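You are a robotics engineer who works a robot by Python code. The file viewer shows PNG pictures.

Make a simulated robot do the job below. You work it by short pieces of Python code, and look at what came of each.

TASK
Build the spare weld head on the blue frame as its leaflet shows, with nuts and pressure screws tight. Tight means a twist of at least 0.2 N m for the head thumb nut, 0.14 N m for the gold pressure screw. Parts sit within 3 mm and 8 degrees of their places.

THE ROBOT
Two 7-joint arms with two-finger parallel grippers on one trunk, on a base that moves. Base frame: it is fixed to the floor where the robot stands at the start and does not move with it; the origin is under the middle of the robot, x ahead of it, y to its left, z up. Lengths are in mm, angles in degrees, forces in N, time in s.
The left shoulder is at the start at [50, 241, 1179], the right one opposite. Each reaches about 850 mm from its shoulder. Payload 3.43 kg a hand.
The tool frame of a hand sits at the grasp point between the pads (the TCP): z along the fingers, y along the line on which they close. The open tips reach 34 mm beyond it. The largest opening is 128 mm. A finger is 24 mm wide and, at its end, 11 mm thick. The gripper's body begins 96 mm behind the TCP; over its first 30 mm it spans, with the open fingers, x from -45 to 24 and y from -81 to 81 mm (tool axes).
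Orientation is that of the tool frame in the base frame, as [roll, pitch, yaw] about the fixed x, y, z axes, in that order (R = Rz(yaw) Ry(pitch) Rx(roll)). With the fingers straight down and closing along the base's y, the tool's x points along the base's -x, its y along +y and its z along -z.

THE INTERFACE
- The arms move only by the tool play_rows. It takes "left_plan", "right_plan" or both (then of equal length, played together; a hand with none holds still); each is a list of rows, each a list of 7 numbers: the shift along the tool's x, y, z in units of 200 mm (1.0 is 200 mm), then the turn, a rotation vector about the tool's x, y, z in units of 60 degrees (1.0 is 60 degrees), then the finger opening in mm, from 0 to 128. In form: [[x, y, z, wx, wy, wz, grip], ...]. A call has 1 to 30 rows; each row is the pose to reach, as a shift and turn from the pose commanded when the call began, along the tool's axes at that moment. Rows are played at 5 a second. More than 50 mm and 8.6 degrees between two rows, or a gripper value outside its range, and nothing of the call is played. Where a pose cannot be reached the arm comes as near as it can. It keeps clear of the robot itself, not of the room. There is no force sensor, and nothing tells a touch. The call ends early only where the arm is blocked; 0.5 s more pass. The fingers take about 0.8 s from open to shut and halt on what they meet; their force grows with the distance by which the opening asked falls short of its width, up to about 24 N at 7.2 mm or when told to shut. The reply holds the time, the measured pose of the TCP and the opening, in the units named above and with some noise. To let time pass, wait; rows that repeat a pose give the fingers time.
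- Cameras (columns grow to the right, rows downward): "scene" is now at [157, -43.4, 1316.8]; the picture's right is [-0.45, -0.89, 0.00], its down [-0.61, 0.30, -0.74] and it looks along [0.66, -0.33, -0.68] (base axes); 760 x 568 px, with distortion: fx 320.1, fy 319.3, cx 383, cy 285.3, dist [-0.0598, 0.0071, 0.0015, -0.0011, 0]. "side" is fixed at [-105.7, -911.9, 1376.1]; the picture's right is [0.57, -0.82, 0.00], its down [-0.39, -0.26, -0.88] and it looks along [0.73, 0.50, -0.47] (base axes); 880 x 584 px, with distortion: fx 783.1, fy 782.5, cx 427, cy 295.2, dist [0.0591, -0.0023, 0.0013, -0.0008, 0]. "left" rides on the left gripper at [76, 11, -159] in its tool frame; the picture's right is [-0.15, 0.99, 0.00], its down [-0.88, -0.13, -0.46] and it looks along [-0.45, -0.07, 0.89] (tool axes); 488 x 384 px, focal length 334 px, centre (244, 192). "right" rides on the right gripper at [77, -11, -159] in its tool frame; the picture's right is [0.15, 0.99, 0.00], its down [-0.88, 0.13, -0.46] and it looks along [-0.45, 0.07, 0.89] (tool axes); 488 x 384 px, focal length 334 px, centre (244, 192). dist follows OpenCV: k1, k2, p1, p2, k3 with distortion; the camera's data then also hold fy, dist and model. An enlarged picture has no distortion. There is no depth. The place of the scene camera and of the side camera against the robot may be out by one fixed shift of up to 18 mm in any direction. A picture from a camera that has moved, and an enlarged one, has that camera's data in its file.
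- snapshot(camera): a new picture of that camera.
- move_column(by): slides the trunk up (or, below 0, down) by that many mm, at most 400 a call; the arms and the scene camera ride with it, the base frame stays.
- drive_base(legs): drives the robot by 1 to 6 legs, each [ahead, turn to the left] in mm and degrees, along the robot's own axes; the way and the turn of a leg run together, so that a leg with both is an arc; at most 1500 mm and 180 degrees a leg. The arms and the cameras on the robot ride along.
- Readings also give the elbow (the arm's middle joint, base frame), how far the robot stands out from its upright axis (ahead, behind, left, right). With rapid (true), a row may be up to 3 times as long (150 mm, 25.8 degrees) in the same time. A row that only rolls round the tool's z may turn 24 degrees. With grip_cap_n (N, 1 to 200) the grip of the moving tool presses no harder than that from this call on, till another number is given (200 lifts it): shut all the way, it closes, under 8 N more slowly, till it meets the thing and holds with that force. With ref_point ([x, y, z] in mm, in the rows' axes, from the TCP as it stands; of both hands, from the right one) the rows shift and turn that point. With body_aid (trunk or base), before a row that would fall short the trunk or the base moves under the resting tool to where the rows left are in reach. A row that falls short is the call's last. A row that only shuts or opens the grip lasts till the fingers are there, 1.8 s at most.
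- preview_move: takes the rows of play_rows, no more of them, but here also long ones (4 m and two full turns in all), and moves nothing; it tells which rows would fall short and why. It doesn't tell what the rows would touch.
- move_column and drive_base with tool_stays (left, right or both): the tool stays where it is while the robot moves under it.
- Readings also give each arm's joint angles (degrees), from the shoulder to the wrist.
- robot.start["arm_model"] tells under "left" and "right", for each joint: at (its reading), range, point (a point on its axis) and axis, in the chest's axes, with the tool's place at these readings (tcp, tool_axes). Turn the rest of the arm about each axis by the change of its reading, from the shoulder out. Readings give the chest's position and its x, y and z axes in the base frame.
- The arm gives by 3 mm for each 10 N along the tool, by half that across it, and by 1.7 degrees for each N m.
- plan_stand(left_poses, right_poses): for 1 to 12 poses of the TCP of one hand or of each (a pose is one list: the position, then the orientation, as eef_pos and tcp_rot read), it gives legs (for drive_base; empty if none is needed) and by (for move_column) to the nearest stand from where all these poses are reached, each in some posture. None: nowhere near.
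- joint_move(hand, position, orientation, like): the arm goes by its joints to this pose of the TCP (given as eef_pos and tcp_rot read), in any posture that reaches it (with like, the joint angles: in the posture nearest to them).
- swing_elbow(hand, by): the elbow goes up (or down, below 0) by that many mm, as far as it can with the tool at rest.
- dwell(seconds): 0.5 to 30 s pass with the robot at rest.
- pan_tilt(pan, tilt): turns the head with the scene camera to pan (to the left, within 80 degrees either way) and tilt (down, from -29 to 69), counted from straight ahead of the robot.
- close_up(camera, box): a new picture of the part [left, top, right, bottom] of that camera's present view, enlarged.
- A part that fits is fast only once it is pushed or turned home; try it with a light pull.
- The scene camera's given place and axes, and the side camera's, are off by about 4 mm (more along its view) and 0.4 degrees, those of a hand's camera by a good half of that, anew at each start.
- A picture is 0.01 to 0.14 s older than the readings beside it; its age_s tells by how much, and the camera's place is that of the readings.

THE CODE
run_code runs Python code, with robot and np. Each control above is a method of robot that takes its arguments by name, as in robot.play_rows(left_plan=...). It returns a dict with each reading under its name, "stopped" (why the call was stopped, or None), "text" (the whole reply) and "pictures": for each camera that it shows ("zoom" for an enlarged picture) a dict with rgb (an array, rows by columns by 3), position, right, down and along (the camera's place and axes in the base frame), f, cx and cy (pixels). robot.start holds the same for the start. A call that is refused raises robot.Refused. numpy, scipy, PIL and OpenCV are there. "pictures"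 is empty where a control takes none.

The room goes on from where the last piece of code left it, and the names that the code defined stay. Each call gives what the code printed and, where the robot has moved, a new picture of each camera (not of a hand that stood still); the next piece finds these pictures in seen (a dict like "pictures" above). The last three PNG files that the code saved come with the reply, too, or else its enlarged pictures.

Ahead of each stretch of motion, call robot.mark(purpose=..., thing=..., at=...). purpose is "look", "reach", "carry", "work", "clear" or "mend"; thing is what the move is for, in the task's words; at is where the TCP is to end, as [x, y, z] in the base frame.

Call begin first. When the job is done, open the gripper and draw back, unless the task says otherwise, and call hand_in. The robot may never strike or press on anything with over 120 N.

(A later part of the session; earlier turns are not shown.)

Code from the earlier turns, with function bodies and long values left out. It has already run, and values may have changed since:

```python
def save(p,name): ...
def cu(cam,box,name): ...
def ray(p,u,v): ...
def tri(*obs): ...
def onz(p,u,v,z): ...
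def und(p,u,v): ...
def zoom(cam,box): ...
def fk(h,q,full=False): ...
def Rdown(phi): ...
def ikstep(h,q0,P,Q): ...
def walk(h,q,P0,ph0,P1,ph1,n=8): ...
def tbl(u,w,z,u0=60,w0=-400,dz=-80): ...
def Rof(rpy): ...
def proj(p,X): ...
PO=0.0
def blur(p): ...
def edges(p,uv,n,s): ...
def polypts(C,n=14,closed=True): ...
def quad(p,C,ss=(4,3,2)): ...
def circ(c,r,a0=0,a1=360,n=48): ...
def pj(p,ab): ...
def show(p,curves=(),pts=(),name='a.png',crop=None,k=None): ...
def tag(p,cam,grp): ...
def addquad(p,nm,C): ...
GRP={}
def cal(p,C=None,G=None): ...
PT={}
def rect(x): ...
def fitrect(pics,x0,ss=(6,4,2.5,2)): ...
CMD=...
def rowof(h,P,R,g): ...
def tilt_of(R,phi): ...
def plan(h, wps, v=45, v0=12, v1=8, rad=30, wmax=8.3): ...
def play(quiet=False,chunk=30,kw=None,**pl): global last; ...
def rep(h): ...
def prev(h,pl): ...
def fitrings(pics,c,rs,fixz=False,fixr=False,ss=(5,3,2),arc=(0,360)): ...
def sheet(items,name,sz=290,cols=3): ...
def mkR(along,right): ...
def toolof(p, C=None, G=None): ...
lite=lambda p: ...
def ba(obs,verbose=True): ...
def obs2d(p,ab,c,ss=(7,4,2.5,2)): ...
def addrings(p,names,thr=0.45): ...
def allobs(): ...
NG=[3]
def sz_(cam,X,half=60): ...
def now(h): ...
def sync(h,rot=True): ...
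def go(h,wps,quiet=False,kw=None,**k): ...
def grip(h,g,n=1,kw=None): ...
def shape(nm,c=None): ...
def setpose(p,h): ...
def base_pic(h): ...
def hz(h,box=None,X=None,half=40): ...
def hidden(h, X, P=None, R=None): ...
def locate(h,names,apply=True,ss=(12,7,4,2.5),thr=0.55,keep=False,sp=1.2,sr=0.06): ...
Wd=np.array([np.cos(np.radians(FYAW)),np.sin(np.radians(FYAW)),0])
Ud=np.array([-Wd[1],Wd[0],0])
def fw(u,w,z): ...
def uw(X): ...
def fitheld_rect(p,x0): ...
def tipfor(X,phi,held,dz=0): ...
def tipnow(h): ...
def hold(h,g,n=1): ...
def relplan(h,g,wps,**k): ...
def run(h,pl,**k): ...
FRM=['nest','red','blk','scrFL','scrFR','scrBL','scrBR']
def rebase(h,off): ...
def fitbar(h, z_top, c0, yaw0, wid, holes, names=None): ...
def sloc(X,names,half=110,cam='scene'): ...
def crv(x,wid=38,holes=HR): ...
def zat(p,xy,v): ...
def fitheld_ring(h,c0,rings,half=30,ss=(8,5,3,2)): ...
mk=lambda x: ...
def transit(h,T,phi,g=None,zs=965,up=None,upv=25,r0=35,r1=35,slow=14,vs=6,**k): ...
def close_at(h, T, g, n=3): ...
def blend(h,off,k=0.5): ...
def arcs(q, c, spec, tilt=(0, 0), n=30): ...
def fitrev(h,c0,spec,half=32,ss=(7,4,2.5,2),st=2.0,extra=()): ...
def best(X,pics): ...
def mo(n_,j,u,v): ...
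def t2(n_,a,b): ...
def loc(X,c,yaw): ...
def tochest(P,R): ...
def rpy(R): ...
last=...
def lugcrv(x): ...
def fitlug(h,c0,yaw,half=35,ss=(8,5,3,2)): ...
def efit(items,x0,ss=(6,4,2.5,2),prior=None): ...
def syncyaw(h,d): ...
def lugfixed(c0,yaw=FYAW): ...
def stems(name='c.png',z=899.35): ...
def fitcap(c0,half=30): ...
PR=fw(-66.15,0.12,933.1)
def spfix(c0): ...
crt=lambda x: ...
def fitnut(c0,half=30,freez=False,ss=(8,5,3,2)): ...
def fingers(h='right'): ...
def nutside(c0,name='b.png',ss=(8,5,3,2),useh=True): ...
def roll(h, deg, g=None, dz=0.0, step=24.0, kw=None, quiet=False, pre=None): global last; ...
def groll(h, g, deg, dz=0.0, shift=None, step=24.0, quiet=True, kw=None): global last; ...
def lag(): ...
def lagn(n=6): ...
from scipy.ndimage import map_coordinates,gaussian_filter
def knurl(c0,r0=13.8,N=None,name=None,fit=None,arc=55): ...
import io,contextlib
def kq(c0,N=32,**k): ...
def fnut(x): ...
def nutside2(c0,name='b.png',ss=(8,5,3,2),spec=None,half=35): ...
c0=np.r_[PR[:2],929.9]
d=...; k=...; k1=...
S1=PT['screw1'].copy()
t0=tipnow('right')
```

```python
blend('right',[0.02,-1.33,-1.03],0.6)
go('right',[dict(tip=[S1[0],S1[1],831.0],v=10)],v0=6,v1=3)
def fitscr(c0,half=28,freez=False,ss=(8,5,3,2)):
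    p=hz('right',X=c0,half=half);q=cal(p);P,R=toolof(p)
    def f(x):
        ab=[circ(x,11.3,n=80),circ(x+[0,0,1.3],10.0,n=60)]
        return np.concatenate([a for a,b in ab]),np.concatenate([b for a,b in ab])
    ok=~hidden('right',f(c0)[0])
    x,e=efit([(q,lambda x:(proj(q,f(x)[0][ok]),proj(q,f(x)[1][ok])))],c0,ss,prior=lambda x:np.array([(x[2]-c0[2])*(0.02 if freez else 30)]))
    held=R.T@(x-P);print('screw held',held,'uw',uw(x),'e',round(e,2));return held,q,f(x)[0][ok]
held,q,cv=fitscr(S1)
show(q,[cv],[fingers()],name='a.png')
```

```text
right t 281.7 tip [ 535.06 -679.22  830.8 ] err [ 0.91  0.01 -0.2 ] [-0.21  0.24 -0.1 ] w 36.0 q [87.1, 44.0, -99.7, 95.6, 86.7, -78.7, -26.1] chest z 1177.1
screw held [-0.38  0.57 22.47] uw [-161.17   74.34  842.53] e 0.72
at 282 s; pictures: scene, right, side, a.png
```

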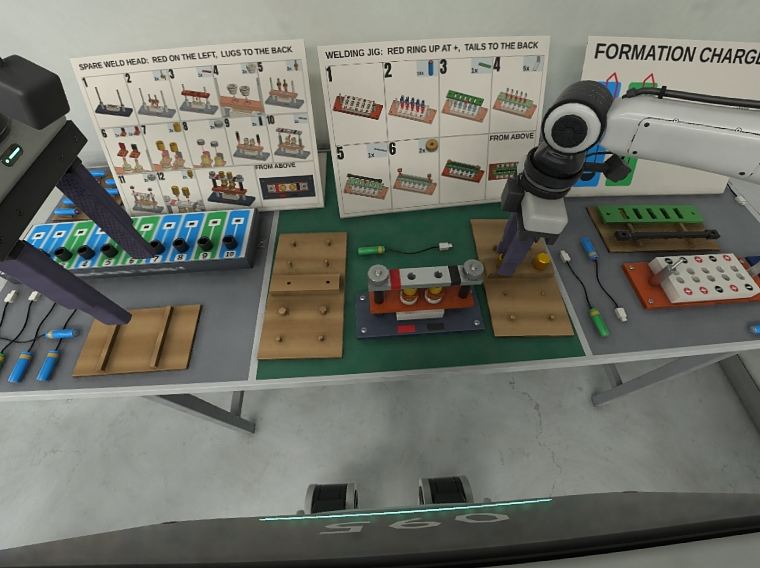

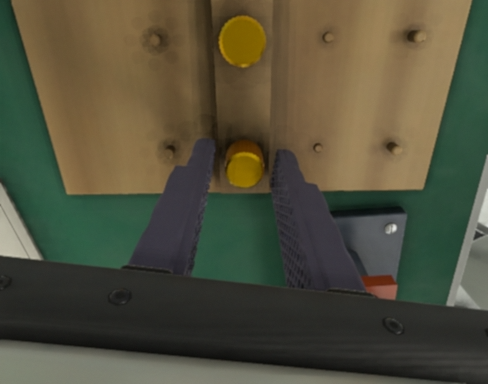

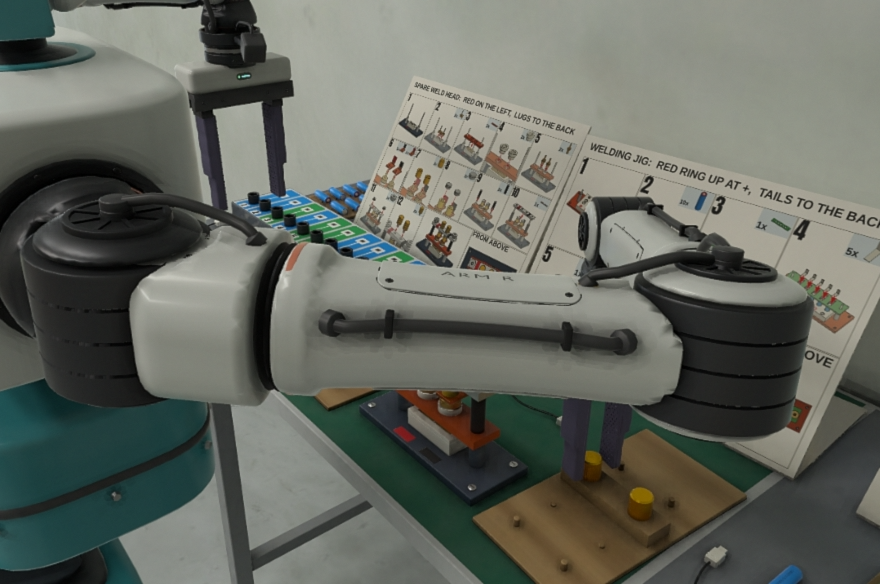

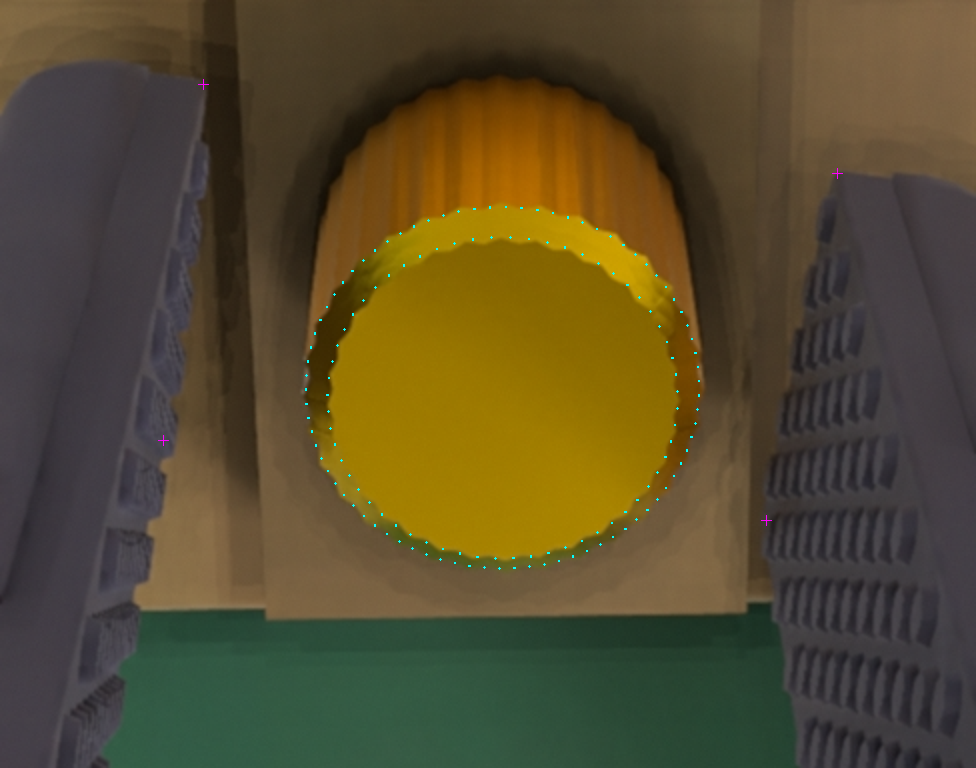

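```python
R_=CMD['right']['R'];close_at('right',tipnow('right')+R_[:,0]*held[0]*0.8+R_[:,1]*held[1]*0.8,14)
held,q,cv=fitscr(S1);heldS=held.copy()
HL=fw(19.3,0.13,916.4);HR=fw(-18.7,0.1,916.4)
robot.mark(purpose='carry',thing='gold pressure screw',at=[float(v) for v in np.r_[HL[:2],947+held[2]]])
rebase('right',[0.3,-0.4,-0.6]);t0=tipnow('right')
T=tipfor(np.r_[HL[:2],968],402,heldS)
go('right',[dict(d=[0,0,26],v=13,r=5),dict(tip=[t0[0],t0[1],985],phi=295,r=45),dict(tip=[T[0],T[1],985],phi=395,r=22),dict(tip=T+[0,0,6],phi=402,v=12,r=3),dict(tip=T,v=6)],v0=4,v1=4)
r=locate('right',['red','blk','scrFL','scrFR','scrBL','scrBR','screw2'],apply=False,sr=0.1)
P,R=toolof(base_pic('right'));held,q,cv=fitscr(P+R@heldS)
cs=P+R@held
qd=cal(sz_('side',np.r_[HL[:2],935],half=45))
show(qd,[circ(cs,11.3,n=60)[0],circ(cs-[0,0,23.2],11.3,n=60)[0],circ(HL,5,n=30)[0],circ(HR,5,n=30)[0]],[fingers()],name='b.png')
```

```text
right t 283.2 tip [ 533.89 -678.77  831.9 ] err [-0.05 -0.08  0.9 ] [-0.12  0.19 -0.1 ] w 21.5 q [87.0, 44.0, -99.6, 95.8, 86.7, -78.7, -25.9] chest z 1177.1
screw held [ 0.47  0.02 22.47] uw [-161.72   74.31  842.53] e 0.63
right t 288.4 tip [ 515.58 -484.57  956.5 ] err [-1.18 -0.31  0.03] [0.22 0.2  0.4 ] w 21.5 q [95.1, 22.1, -87.6, 104.0, 95.8, -92.9, -158.5] chest z 1181.8
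locate right red:0.55 blk:0.00 scrFL:0.92 scrFR:0.45 scrBL:1.00 screw2:0.96 | res [0.02 0.07 0.09] | tip [ 516.53 -484.6   955.58] dP [-0.32 -0.24 -0.89] dR [0.05 0.05 0.35] sd [0.52 0.46 0.39] vs pure [-0.02 -0.64 -1.49]
screw held [ 0.5   0.03 22.47] uw [ 19.01  -0.11 967.11] e 0.8
at 288 s; pictures: scene, right, side, b.png
```

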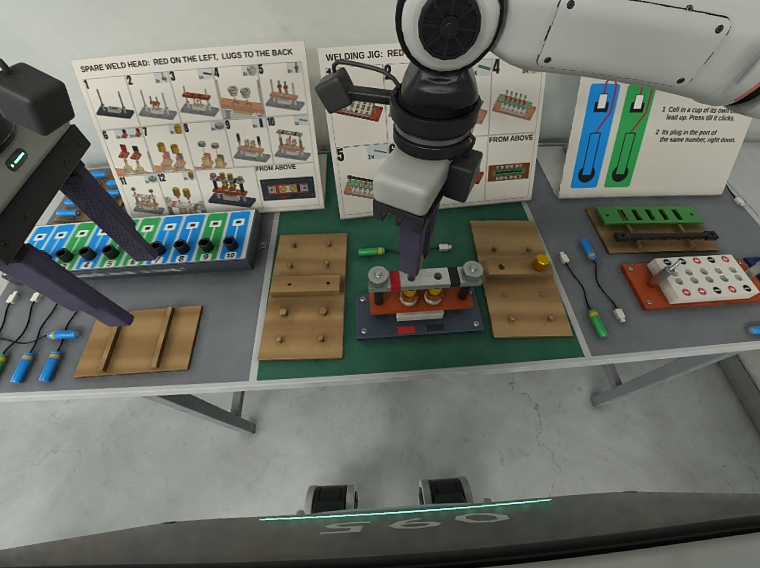

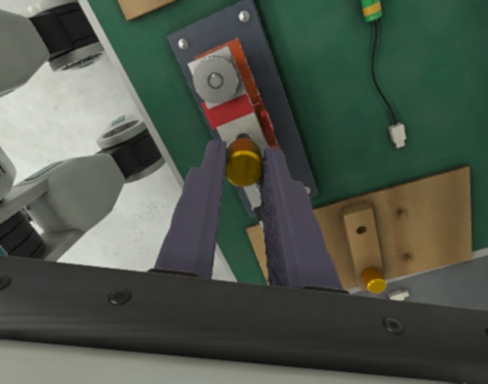

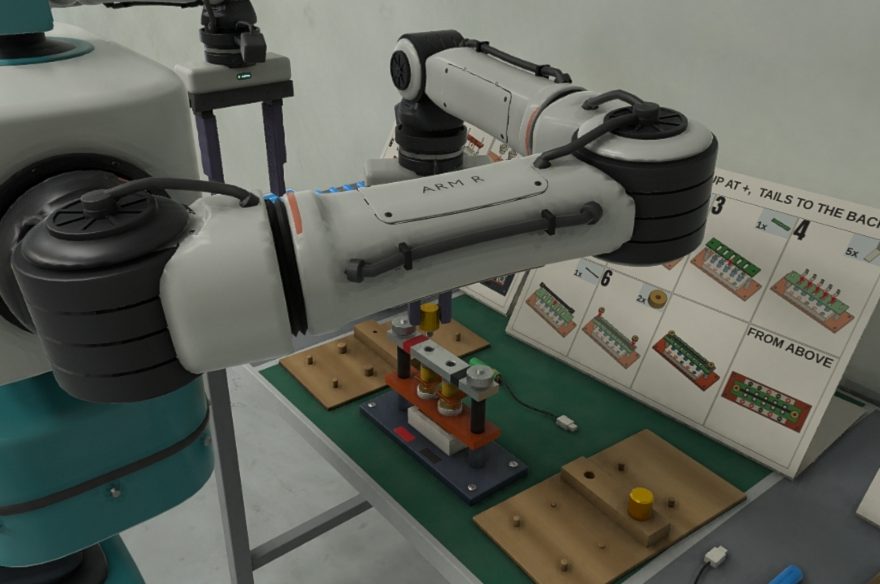

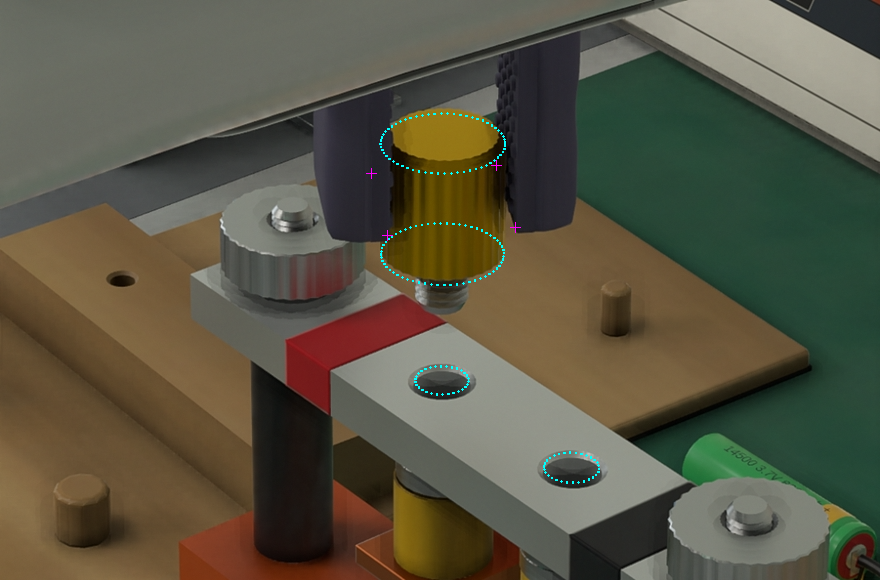

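```python
qd=cal(sz_('side',np.r_[HL[:2],935],half=45));az=np.degrees(np.arctan2(*(qd['position']-cs)[[1,0]]))
n=np.cross(qd['position']-cs,[0,0,1]);n/=np.linalg.norm(n)
# holes: outer chamfer ring
def fh(y):
    ab=[circ(HL+n*y[0]+[0,0,y[1]],y[2],n=50),circ(HR+n*y[0]+[0,0,y[1]],y[2],n=50)]
    return np.concatenate([a for a,b in ab]),np.concatenate([b for a,b in ab])
y,e=efit([(qd,lambda y:(proj(qd,fh(y)[0]),proj(qd,fh(y)[1])))],[0,0,6.1],(5,3,2));print('holes lateral,z,r',y,e,'n',n@Ud,n@Wd)
sspec=lambda x,az:[circ(x,11.3,n=70),circ(x+[0,0,1.3],10,n=60)]
xs=nutside2(cs,name=None,spec=sspec);print(uw(xs))
show(qd,[fh(y)[0],circ(xs,11.3,n=60)[0]]+[circ(xs-[0,0,d],r_,az-80,az+80,n=20)[0] for d,r_ in((23.2,11.3),(33,4.8),(35,3.8))],[],name='b.png',crop=(300,80,600,420))
ps=sloc(fw(0,0,890),FRM,half=115)
qs=cal(sz_('scene',np.r_[HL[:2],925],half=50));
show(qs,[fh(y)[0]]+[circ(xs-[0,0,d],r_,n=30)[0] for d,r_ in((23.2,11.3),(34,4.5))],[],name='a.png')
```

```text
holes lateral,z,r [-0.   -0.2   6.34] 0.20155610138589464 n 0.6200364457472503 -0.7845730086774063
side: top z 967.83 lateral -0.0 n(uw) [ 0.62 -0.78] e 0.48 seen 0.72
[ 19.01  -0.11 967.83]
sloc ['red', 'blk', 'scrFL', 'scrFR', 'scrBL'] [-0.08 -0.01 -0.11  0.    0.01  0.  ] 0.10906083356123818
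at 288 s; pictures: b.png, a.png
```

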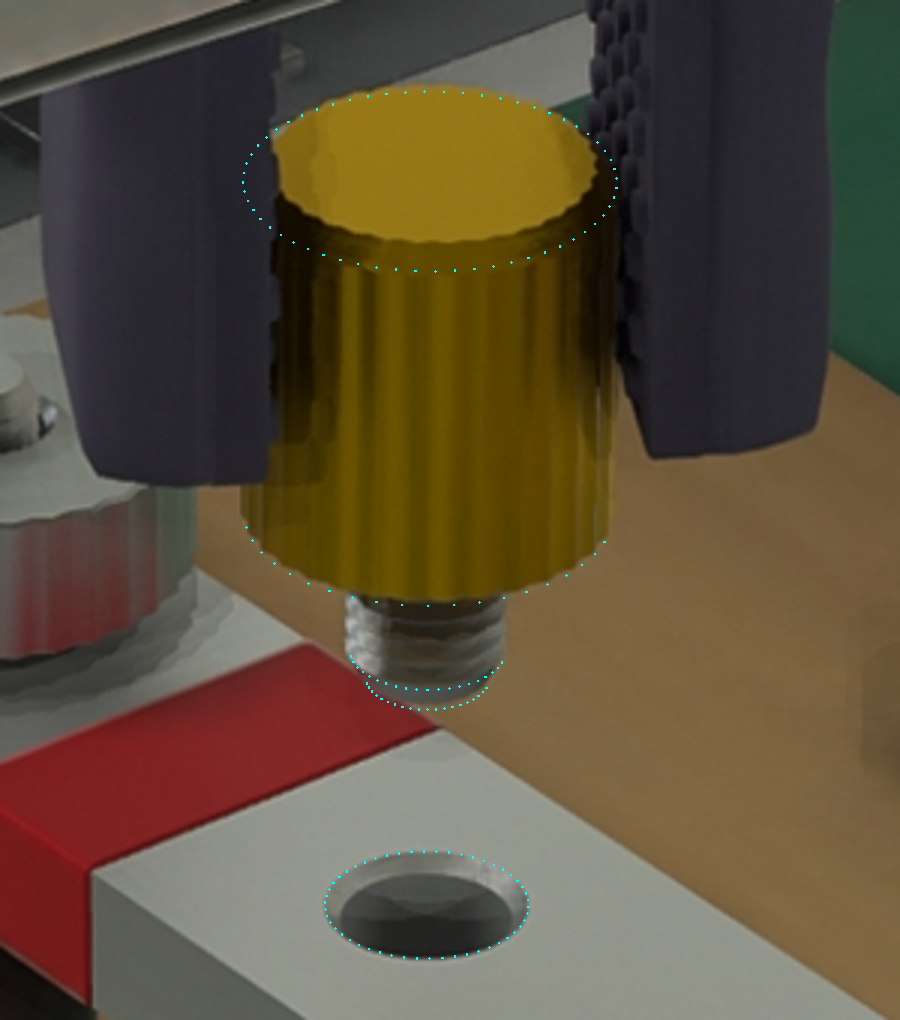

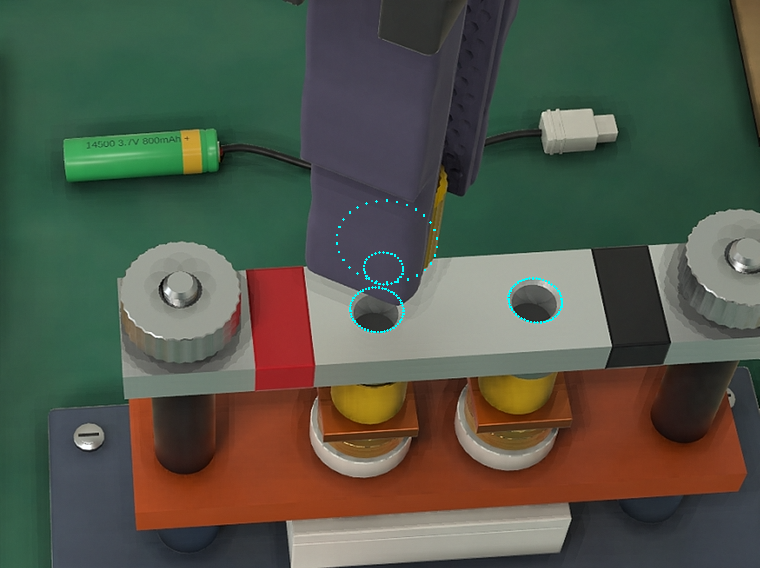

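```python
blend('right',[0.0,-0.55,-0.9],0.8)
go('right',[dict(tip=tipfor(np.r_[HL[:2],954],402,heldS),v=6,r=2),dict(tip=tipfor(np.r_[HL[:2],943.8],402,heldS),v=3)],v0=3,v1=2)
xs=nutside2(np.r_[HL[:2],944.5],spec=sspec);print(uw(xs))
held,q,cv=fitscr(np.r_[HL[:2],xs[2]],half=25)
show(q,[cv],[],name='a.png')
```

```text
right t 290.2 tip [ 516.72 -485.8   932.7 ] err [-0.08 -1.41  0.43] [0.01 0.14 0.1 ] w 21.5 q [92.7, 22.2, -89.2, 104.5, 93.1, -91.0, -158.2] chest z 1181.8
side: top z 943.62 lateral 0.18 n(uw) [ 0.62 -0.78] e 0.48 seen 0.72
[ 19.41  -0.01 943.62]
screw held [ 0.5  -0.02 22.65] uw [ 19.35   0.11 943.62] e 0.84
at 290 s; pictures: scene, right, side, b.png, a.png
```

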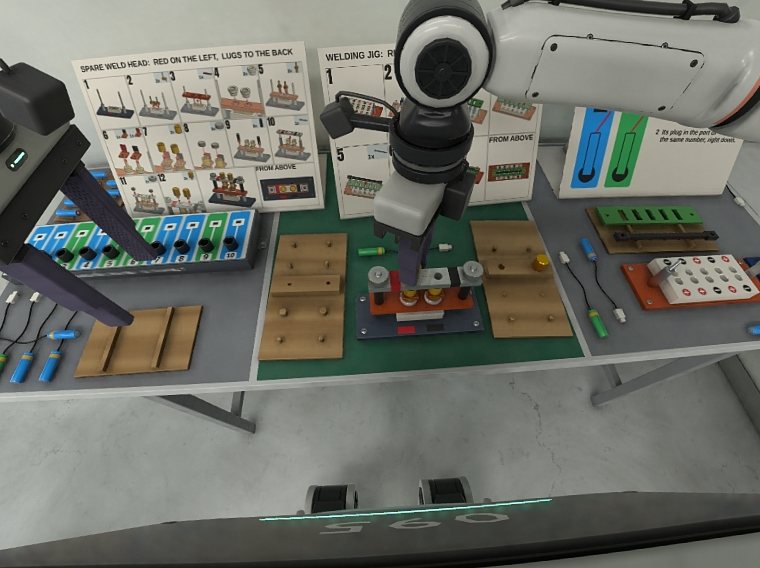

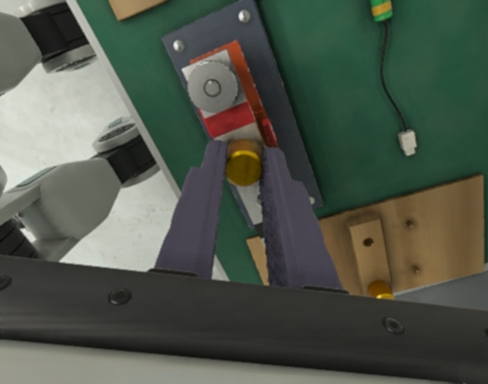

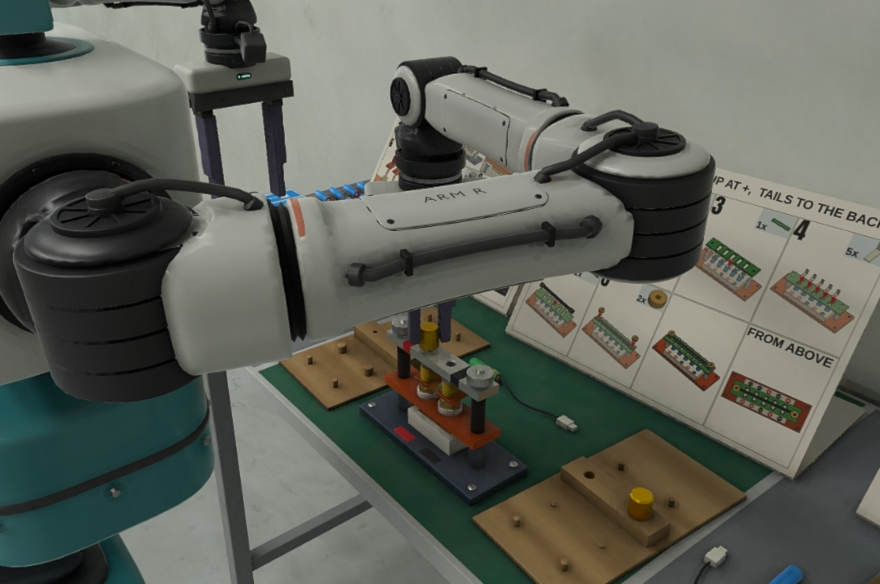

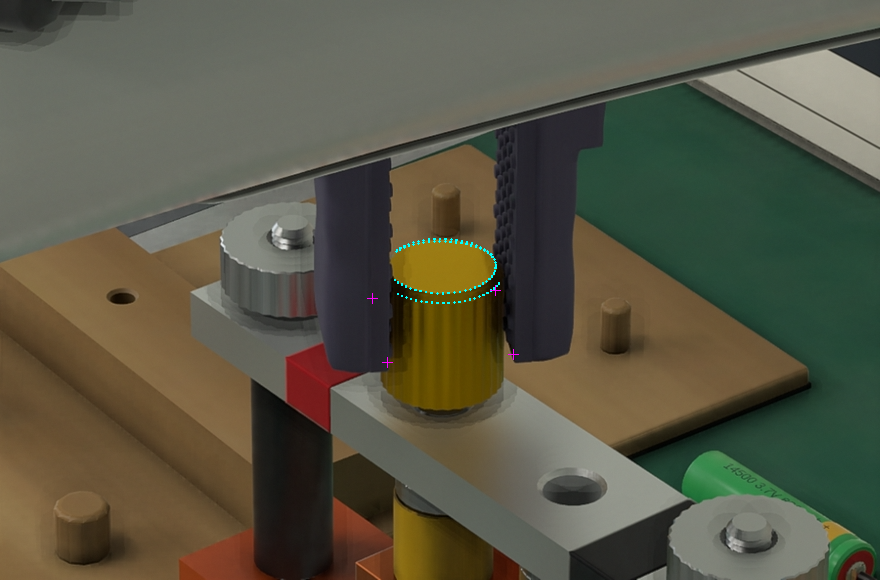

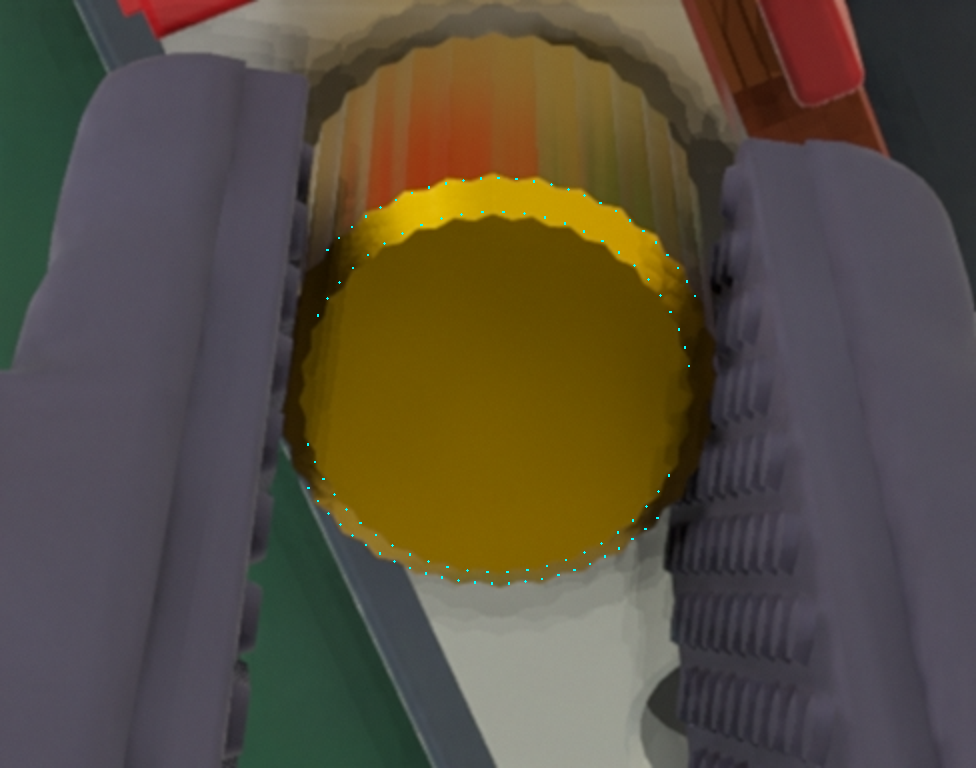

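```python
go('right',[dict(d=[0,0,-2.0],v=2)],v0=2,v1=2)
xs=nutside2(np.r_[HL[:2],943.0],spec=sspec);print(uw(xs))
```

```text
right t 290.6 tip [ 516.72 -485.8   932.7 ] err [-0.08 -1.41  2.43] [0.01 0.14 0.1 ] w 21.5 q [92.6, 22.2, -89.2, 104.3, 93.0, -91.0, -158.3] chest z 1181.9
side: top z 943.61 lateral 0.17 n(uw) [ 0.62 -0.78] e 0.46 seen 0.72
[ 19.41  -0.01 943.61]
at 291 s; pictures: scene, side, b.png
```

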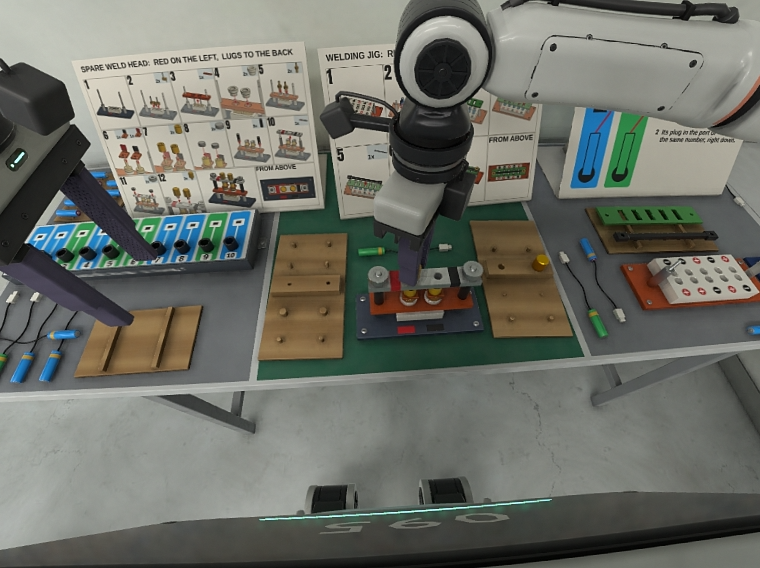

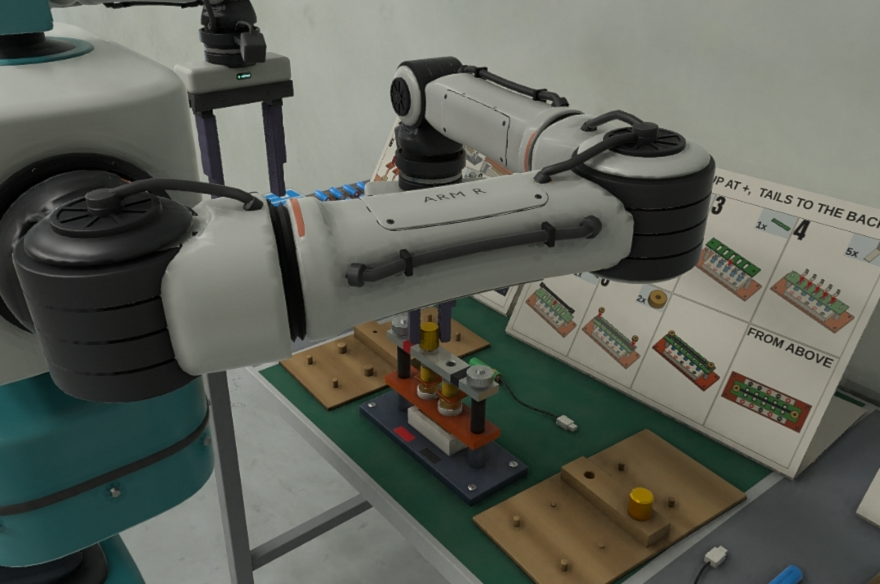

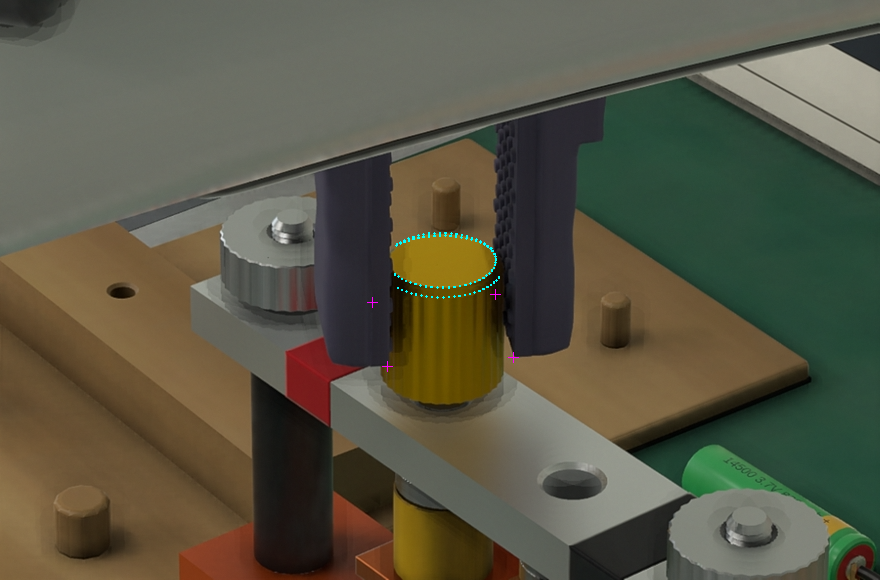

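```python
robot.mark(purpose='work',thing='gold pressure screw',at=[float(v) for v in CMD['right']['P']-[0,0,2.0]])
groll('right',14,312,dz=0.0);print('lag',lag(),'w',last['right_gripper_width']);rep('right')
groll('right',29,-312);rep('right')
xs=nutside2(np.r_[HL[:2],942.5],spec=sspec)
held,q,cv=fitscr(np.r_[HL[:2],xs[2]],half=25);print(CMD['right']['P'][2]-34)
```

```text
lag 0.0 w 21.5
right t 293.7 tip [ 517.52 -484.42  930.3 ] err [0.52 0.09 0.03] [-0.2 -0.2  0. ] w 21.5 q [102.7, 21.3, -99.8, 104.5, 100.1, -82.3, 153.3] chest z 1175.6
right t 297.2 tip [ 516.94 -483.93  930.2 ] err [ 0.02  0.59 -0.07] [-0.22 -0.06  0.3 ] w 29.5 q [93.8, 21.9, -90.1, 104.5, 93.6, -90.6, -158.1] chest z 1178.2
side: top z 942.31 lateral 0.08 n(uw) [ 0.62 -0.78] e 0.56 seen 1.0
screw held [ 0.47 -0.04 21.96] uw [ 19.34   0.08 942.31] e 1.01
930.2684467462609
at 297 s; pictures: scene, right, side, b.png
```

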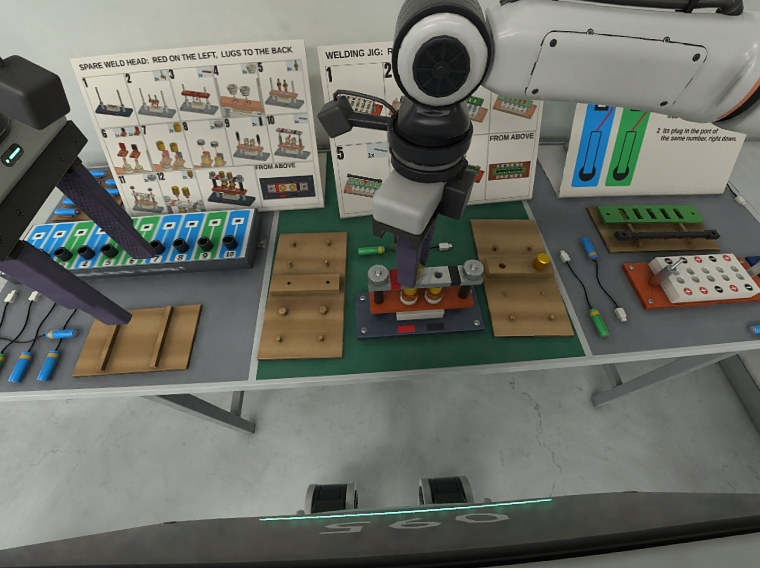

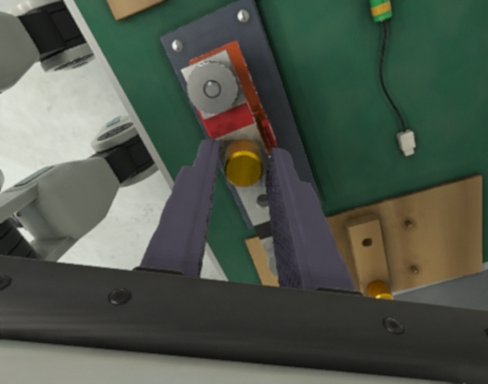

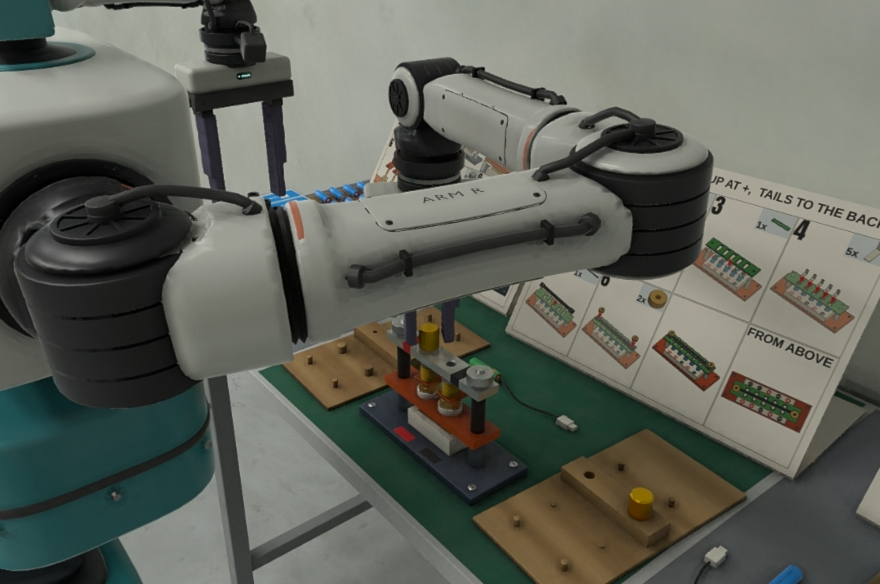

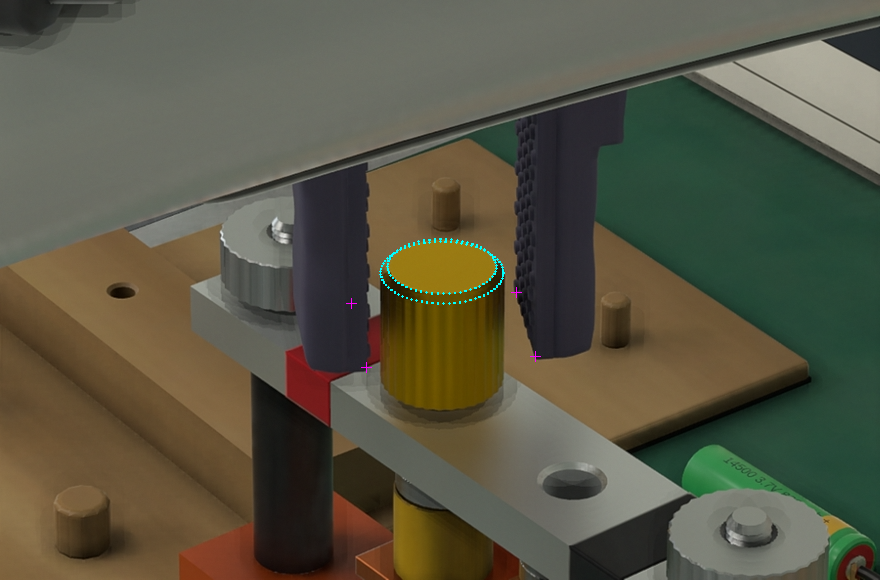

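```python
z=xs[2]
for i in range(2):
    groll('right',14,312,dz=1.3);print('lag',lag(),'w',last['right_gripper_width'])
    groll('right',29,-312,dz=-1.0);rep('right')
    xs=nutside2(np.r_[HL[:2],z-1.3],spec=sspec);dz=z-xs[2];z=xs[2]
    if dz<1.1: break
held,q,cv=fitscr(np.r_[HL[:2],xs[2]],half=25);print(CMD['right']['P'][2]-34)
```

```text
lag 0.0 w 21.5
right t 304.6 tip [ 517.18 -485.39  931.1 ] err [ 0.22 -0.91  1.13] [-0.15 -0.13 -0.2 ] w 28.5 q [93.9, 22.1, -90.0, 104.6, 93.7, -90.6, -157.7] chest z 1176.4
side: top z 941.0 lateral 0.06 n(uw) [ 0.62 -0.78] e 0.5 seen 1.0
lag -0.0 w 21.7
right t 311.7 tip [ 515.7 -485.   930.6] err [-1.18 -0.61  0.93] [0.  0.  0.3] w 28.8 q [92.5, 22.2, -89.2, 104.5, 92.9, -91.1, -158.2] chest z 1180.3
side: top z 939.68 lateral 0.1 n(uw) [ 0.62 -0.78] e 0.58 seen 1.0
screw held [ 1.37 -0.44 23.99] uw [ 20.31   0.19 939.67] e 0.93
929.668446746261
at 312 s; pictures: scene, side, b.png
```

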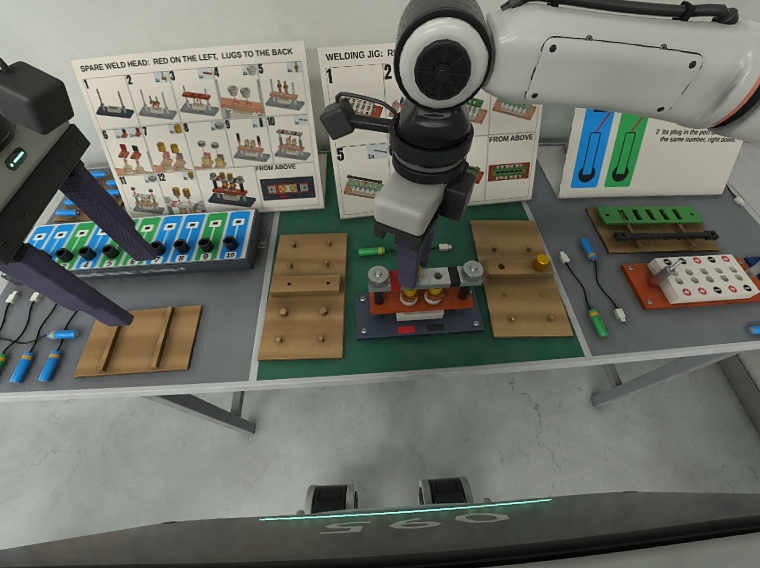

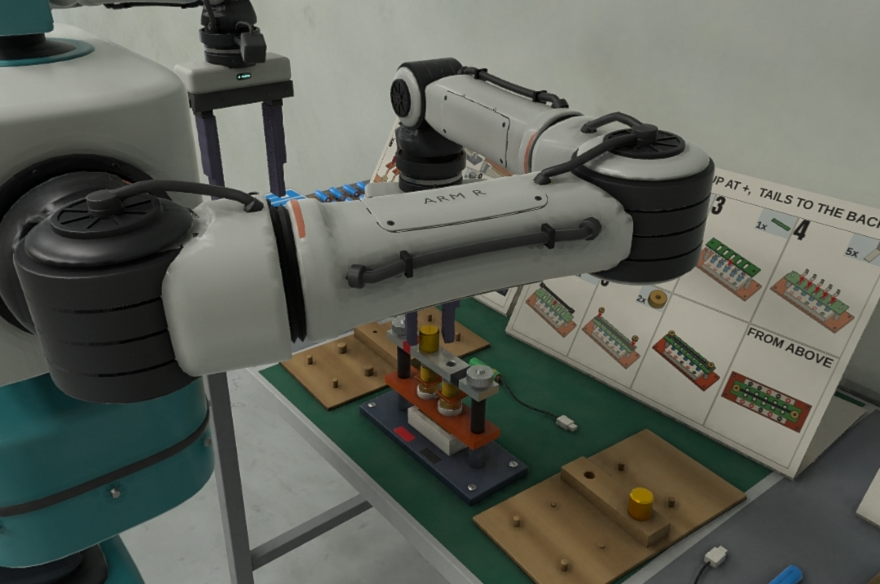

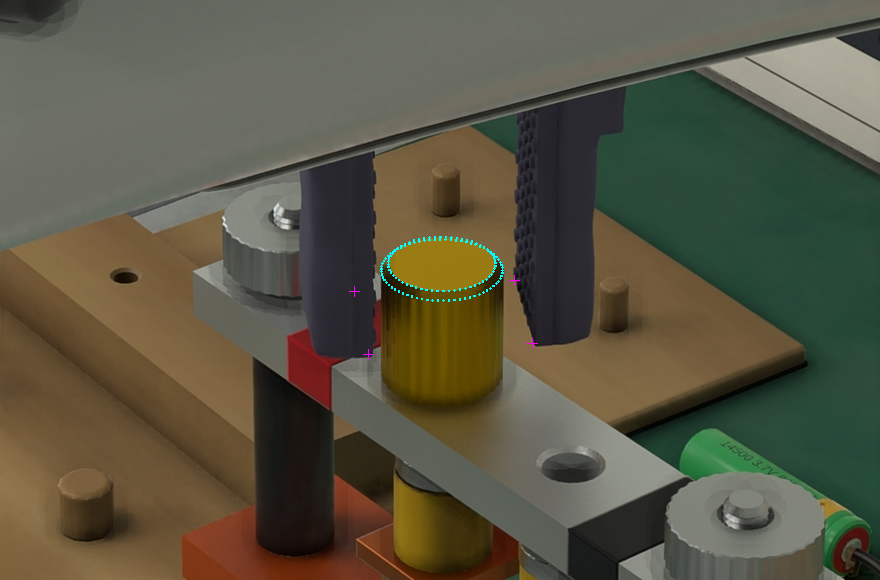

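```python
def ribs(q,c,R,r0,win,th0,arc=50,N=None):
    th=np.radians(np.arange(th0-arc,th0+arc,0.5));rr=np.linspace(r0-win,r0+win,41)
    X=c+(np.cos(th)[:,None,None]*R[:,0]+np.sin(th)[:,None,None]*R[:,1])*rr[None,:,None]
    uv=proj(q,X.reshape(-1,3))-PO;im=gaussian_filter(q['rgb'].astype(float),(1.3,1.3,0))
    I=np.stack([map_coordinates(im[...,k],[uv[:,1],uv[:,0]],order=1) for k in range(3)],-1).reshape(len(th),len(rr),3)
    G=np.linalg.norm(np.diff(I,axis=1),axis=2)**3;r=(G*(rr[1:]+rr[:-1])/2).sum(1)/G.sum(1)
    y=r-np.polyval(np.polyfit(th,r,2),th);Ns=[N] if N else list(range(15,60));a=[(y*np.exp(1j*n*th)).mean()*2 for n in Ns];i=int(np.argmax(np.abs(a)))
    return Ns[i],round(float(abs(a[i])),2),round(float(np.degrees(np.angle(a[i]))/Ns[i]),2)
def ks(c0,N=32,name=None):
    with contextlib.redirect_stdout(io.StringIO()): held,q,cv=fitscr(c0,half=20)
    P,R=toolof(base_pic('right'));c=P+R@held
    if name: show(q,[cv],[],name=name)
    return [ribs(q,c+[0,0,1.3],R,10.0,0.7,0,N=N),ribs(q,c,R,11.3,0.7,0,N=N),ribs(q,c,R,11.3,0.5,180,N=N)]
print(ks(xs,N=None));print(ks(xs,name='a.png'))
```

```text
[(32, 0.1, 4.6), (32, 0.13, 4.59), (32, 0.1, 4.64)]
[(32, 0.1, 4.58), (32, 0.13, 4.59), (32, 0.1, 4.65)]
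at 312 s; pictures: a.png
```

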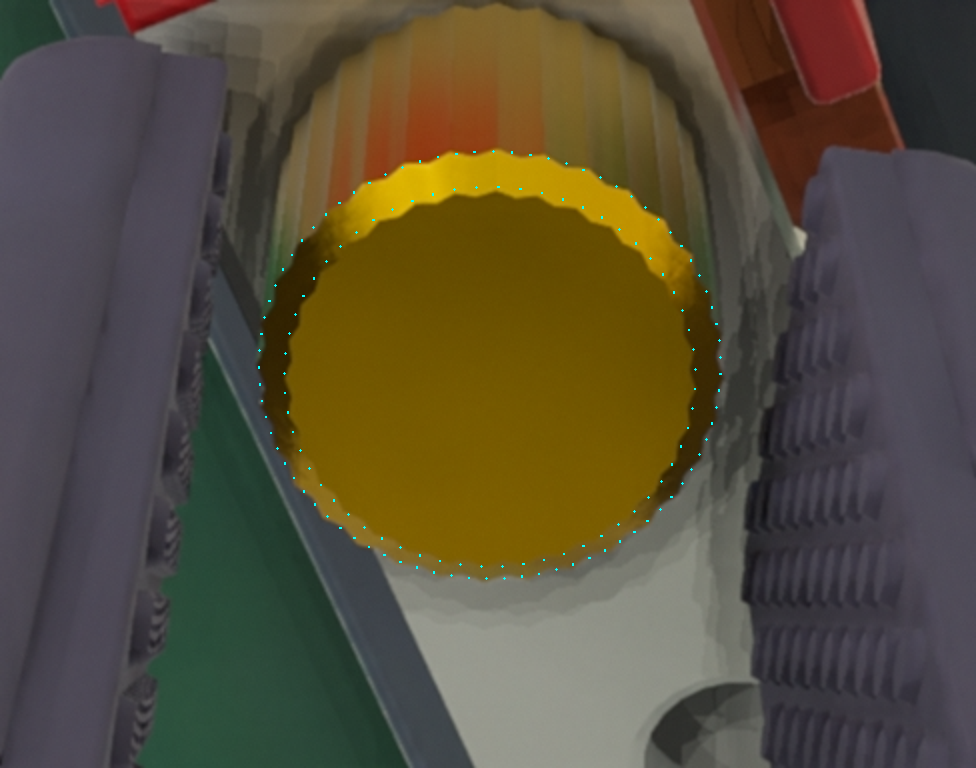

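```python
c0=np.r_[HL[:2],939.15];tot=0
def ph(k): return float(np.degrees(np.angle(np.sum([a*np.exp(1j*np.radians(p*32)) for n_,a,p in k])))/32)
k1=ks(xs);still=0
for a,dz in [(141,0.55),(28,0.05),(28,0),(28,0),(28,0),(28,0)]:
    groll('right',14,a,dz=dz);k=ks(c0);tot+=a;d=(ph(k)-ph(k1)+5.625)%11.25-5.625;mv=(ph(k)-ph(k1)+a+2)%11.25-2
    print(tot,k,'vs fingers',round(d,2),'vs frame',round(mv,2),'lag',lag(),'w',last['right_gripper_width']);k1=k
    still=still+1 if abs(mv)<0.9 else 0
    if still>=2: break
rep('right');k=ks(c0,name='a.png')
r=locate('right',['red','blk','scrFL','scrFR','scrBL','scrBR','screw2'],apply=False,sr=0.6)
```

```text
141 [(32, 0.02, -3.76), (32, 0.13, -5.09), (32, 0.04, 4.13)] vs fingers 1.28 vs frame 7.28 lag -0.0 w 21.7
169 [(32, 0.06, 2.54), (32, 0.13, 2.37), (32, 0.11, 2.0)] vs fingers -3.64 vs frame 1.86 lag 0.3 w 21.7
197 [(32, 0.13, -3.12), (32, 0.13, -3.37), (32, 0.13, -3.12)] vs fingers -5.47 vs frame 0.03 lag 0.4 w 21.7
225 [(32, 0.06, 2.15), (32, 0.13, 2.33), (32, 0.12, 2.33)] vs fingers 5.5 vs frame -0.25 lag 0.3 w 21.7
right t 316.1 tip [ 515.72 -483.56  929.7 ] err [-1.28  0.89  0.63] [-0.11 -0.19  0.3 ] w 21.7 q [98.7, 21.9, -94.6, 104.7, 97.2, -86.6, 66.7] chest z 1171.6
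locate right red:1.00 blk:1.00 scrFL:1.00 scrFR:0.98 scrBL:0.40 scrBR:0.17 | res [0.02 0.11 0.05 0.07] | tip [ 516.86 -483.79  928.63] dP [-0.05  0.55 -0.44] dR [ 0.09 -0.04  0.53] sd [1.1  0.92 0.29] vs pure [ 0.01  0.03 -1.28]
at 316 s; pictures: scene, right, side, a.png
```

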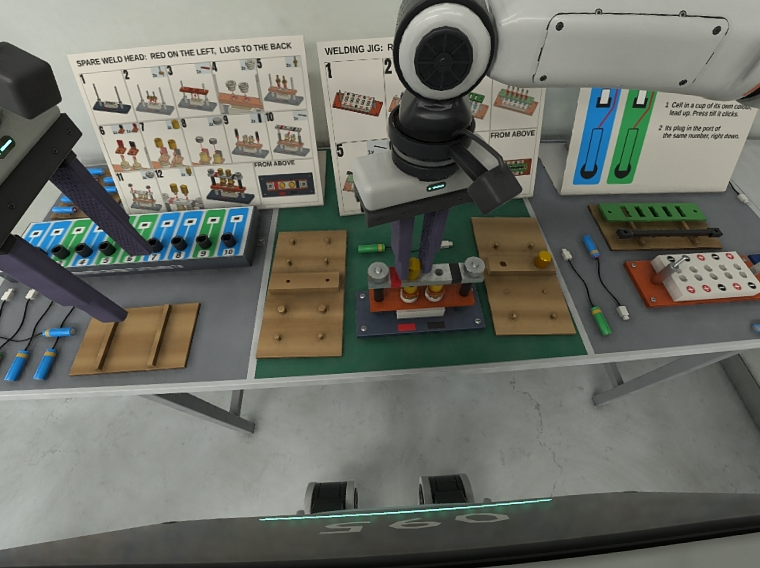

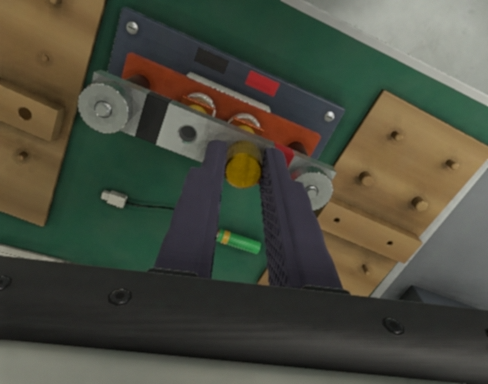

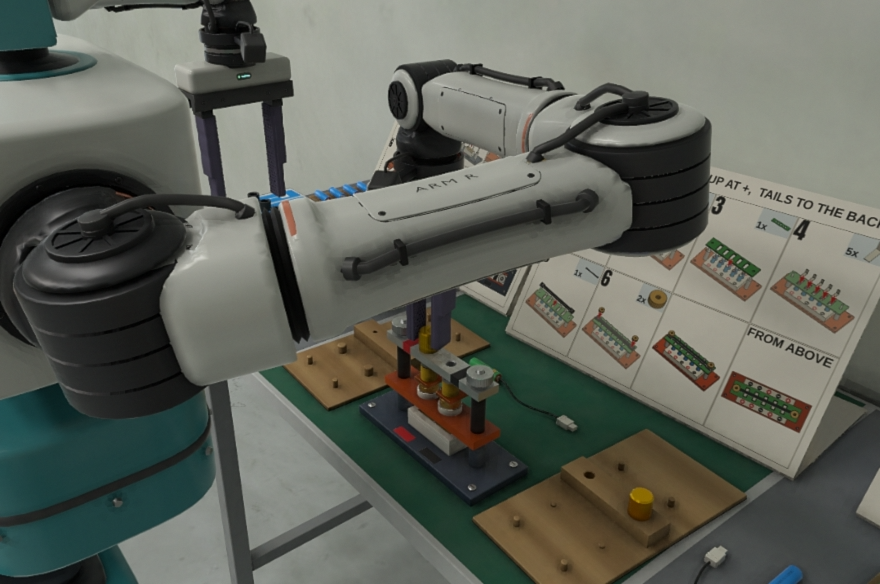

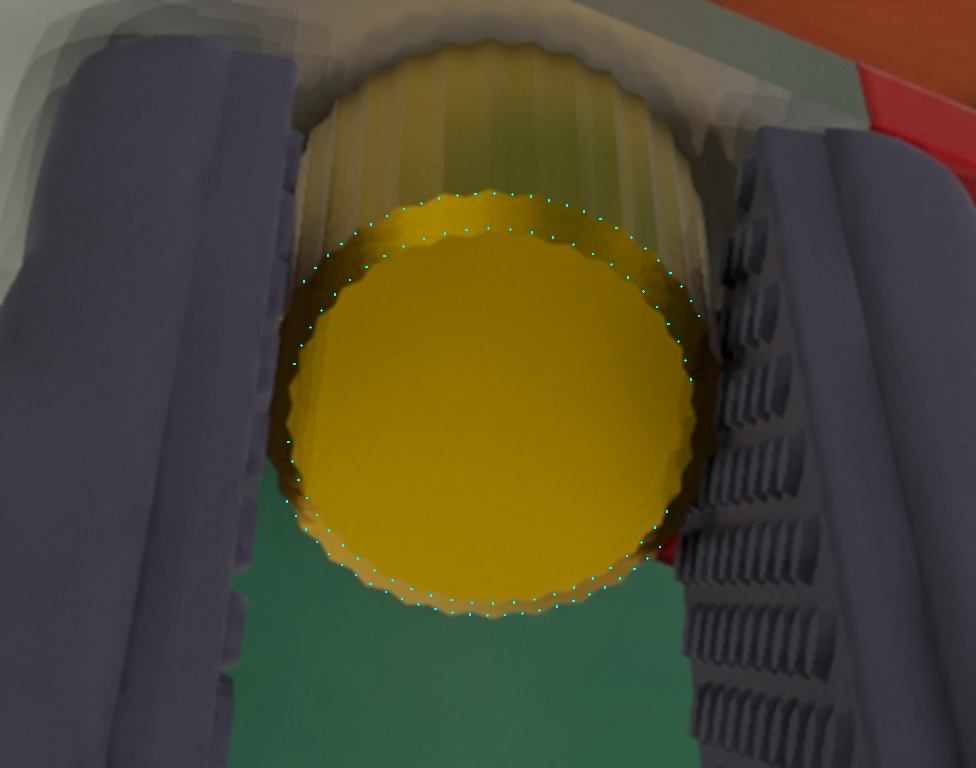

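```python
qd=cal(sz_('side',np.r_[HL[:2],935],half=38));n=np.cross(qd['position']-HL,[0,0,1]);n/=np.linalg.norm(n)
print('angle y vs n',np.degrees(np.arccos(abs(n@CMD['right']['R'][:,1]))))
L=[np.array([np.r_[HL[:2],z_]+n*s for z_ in np.arange(926,950,1.0)]) for s in(-26.6,-24,-22,22,24,26.6)]
show(qd,L,[fingers()],name='b.png',crop=(200,100,680,460))
qs=cal(sz_('scene',np.r_[HL[:2],935],half=45))
show(qs,[circ(np.r_[HL[:2],929],26.6,n=120)[0],circ(np.r_[HR[:2],929],11.4,n=60)[0]],[],name='a.png')
```

```text
angle y vs n 37.250872953325576
at 316 s; pictures: b.png, a.png
```

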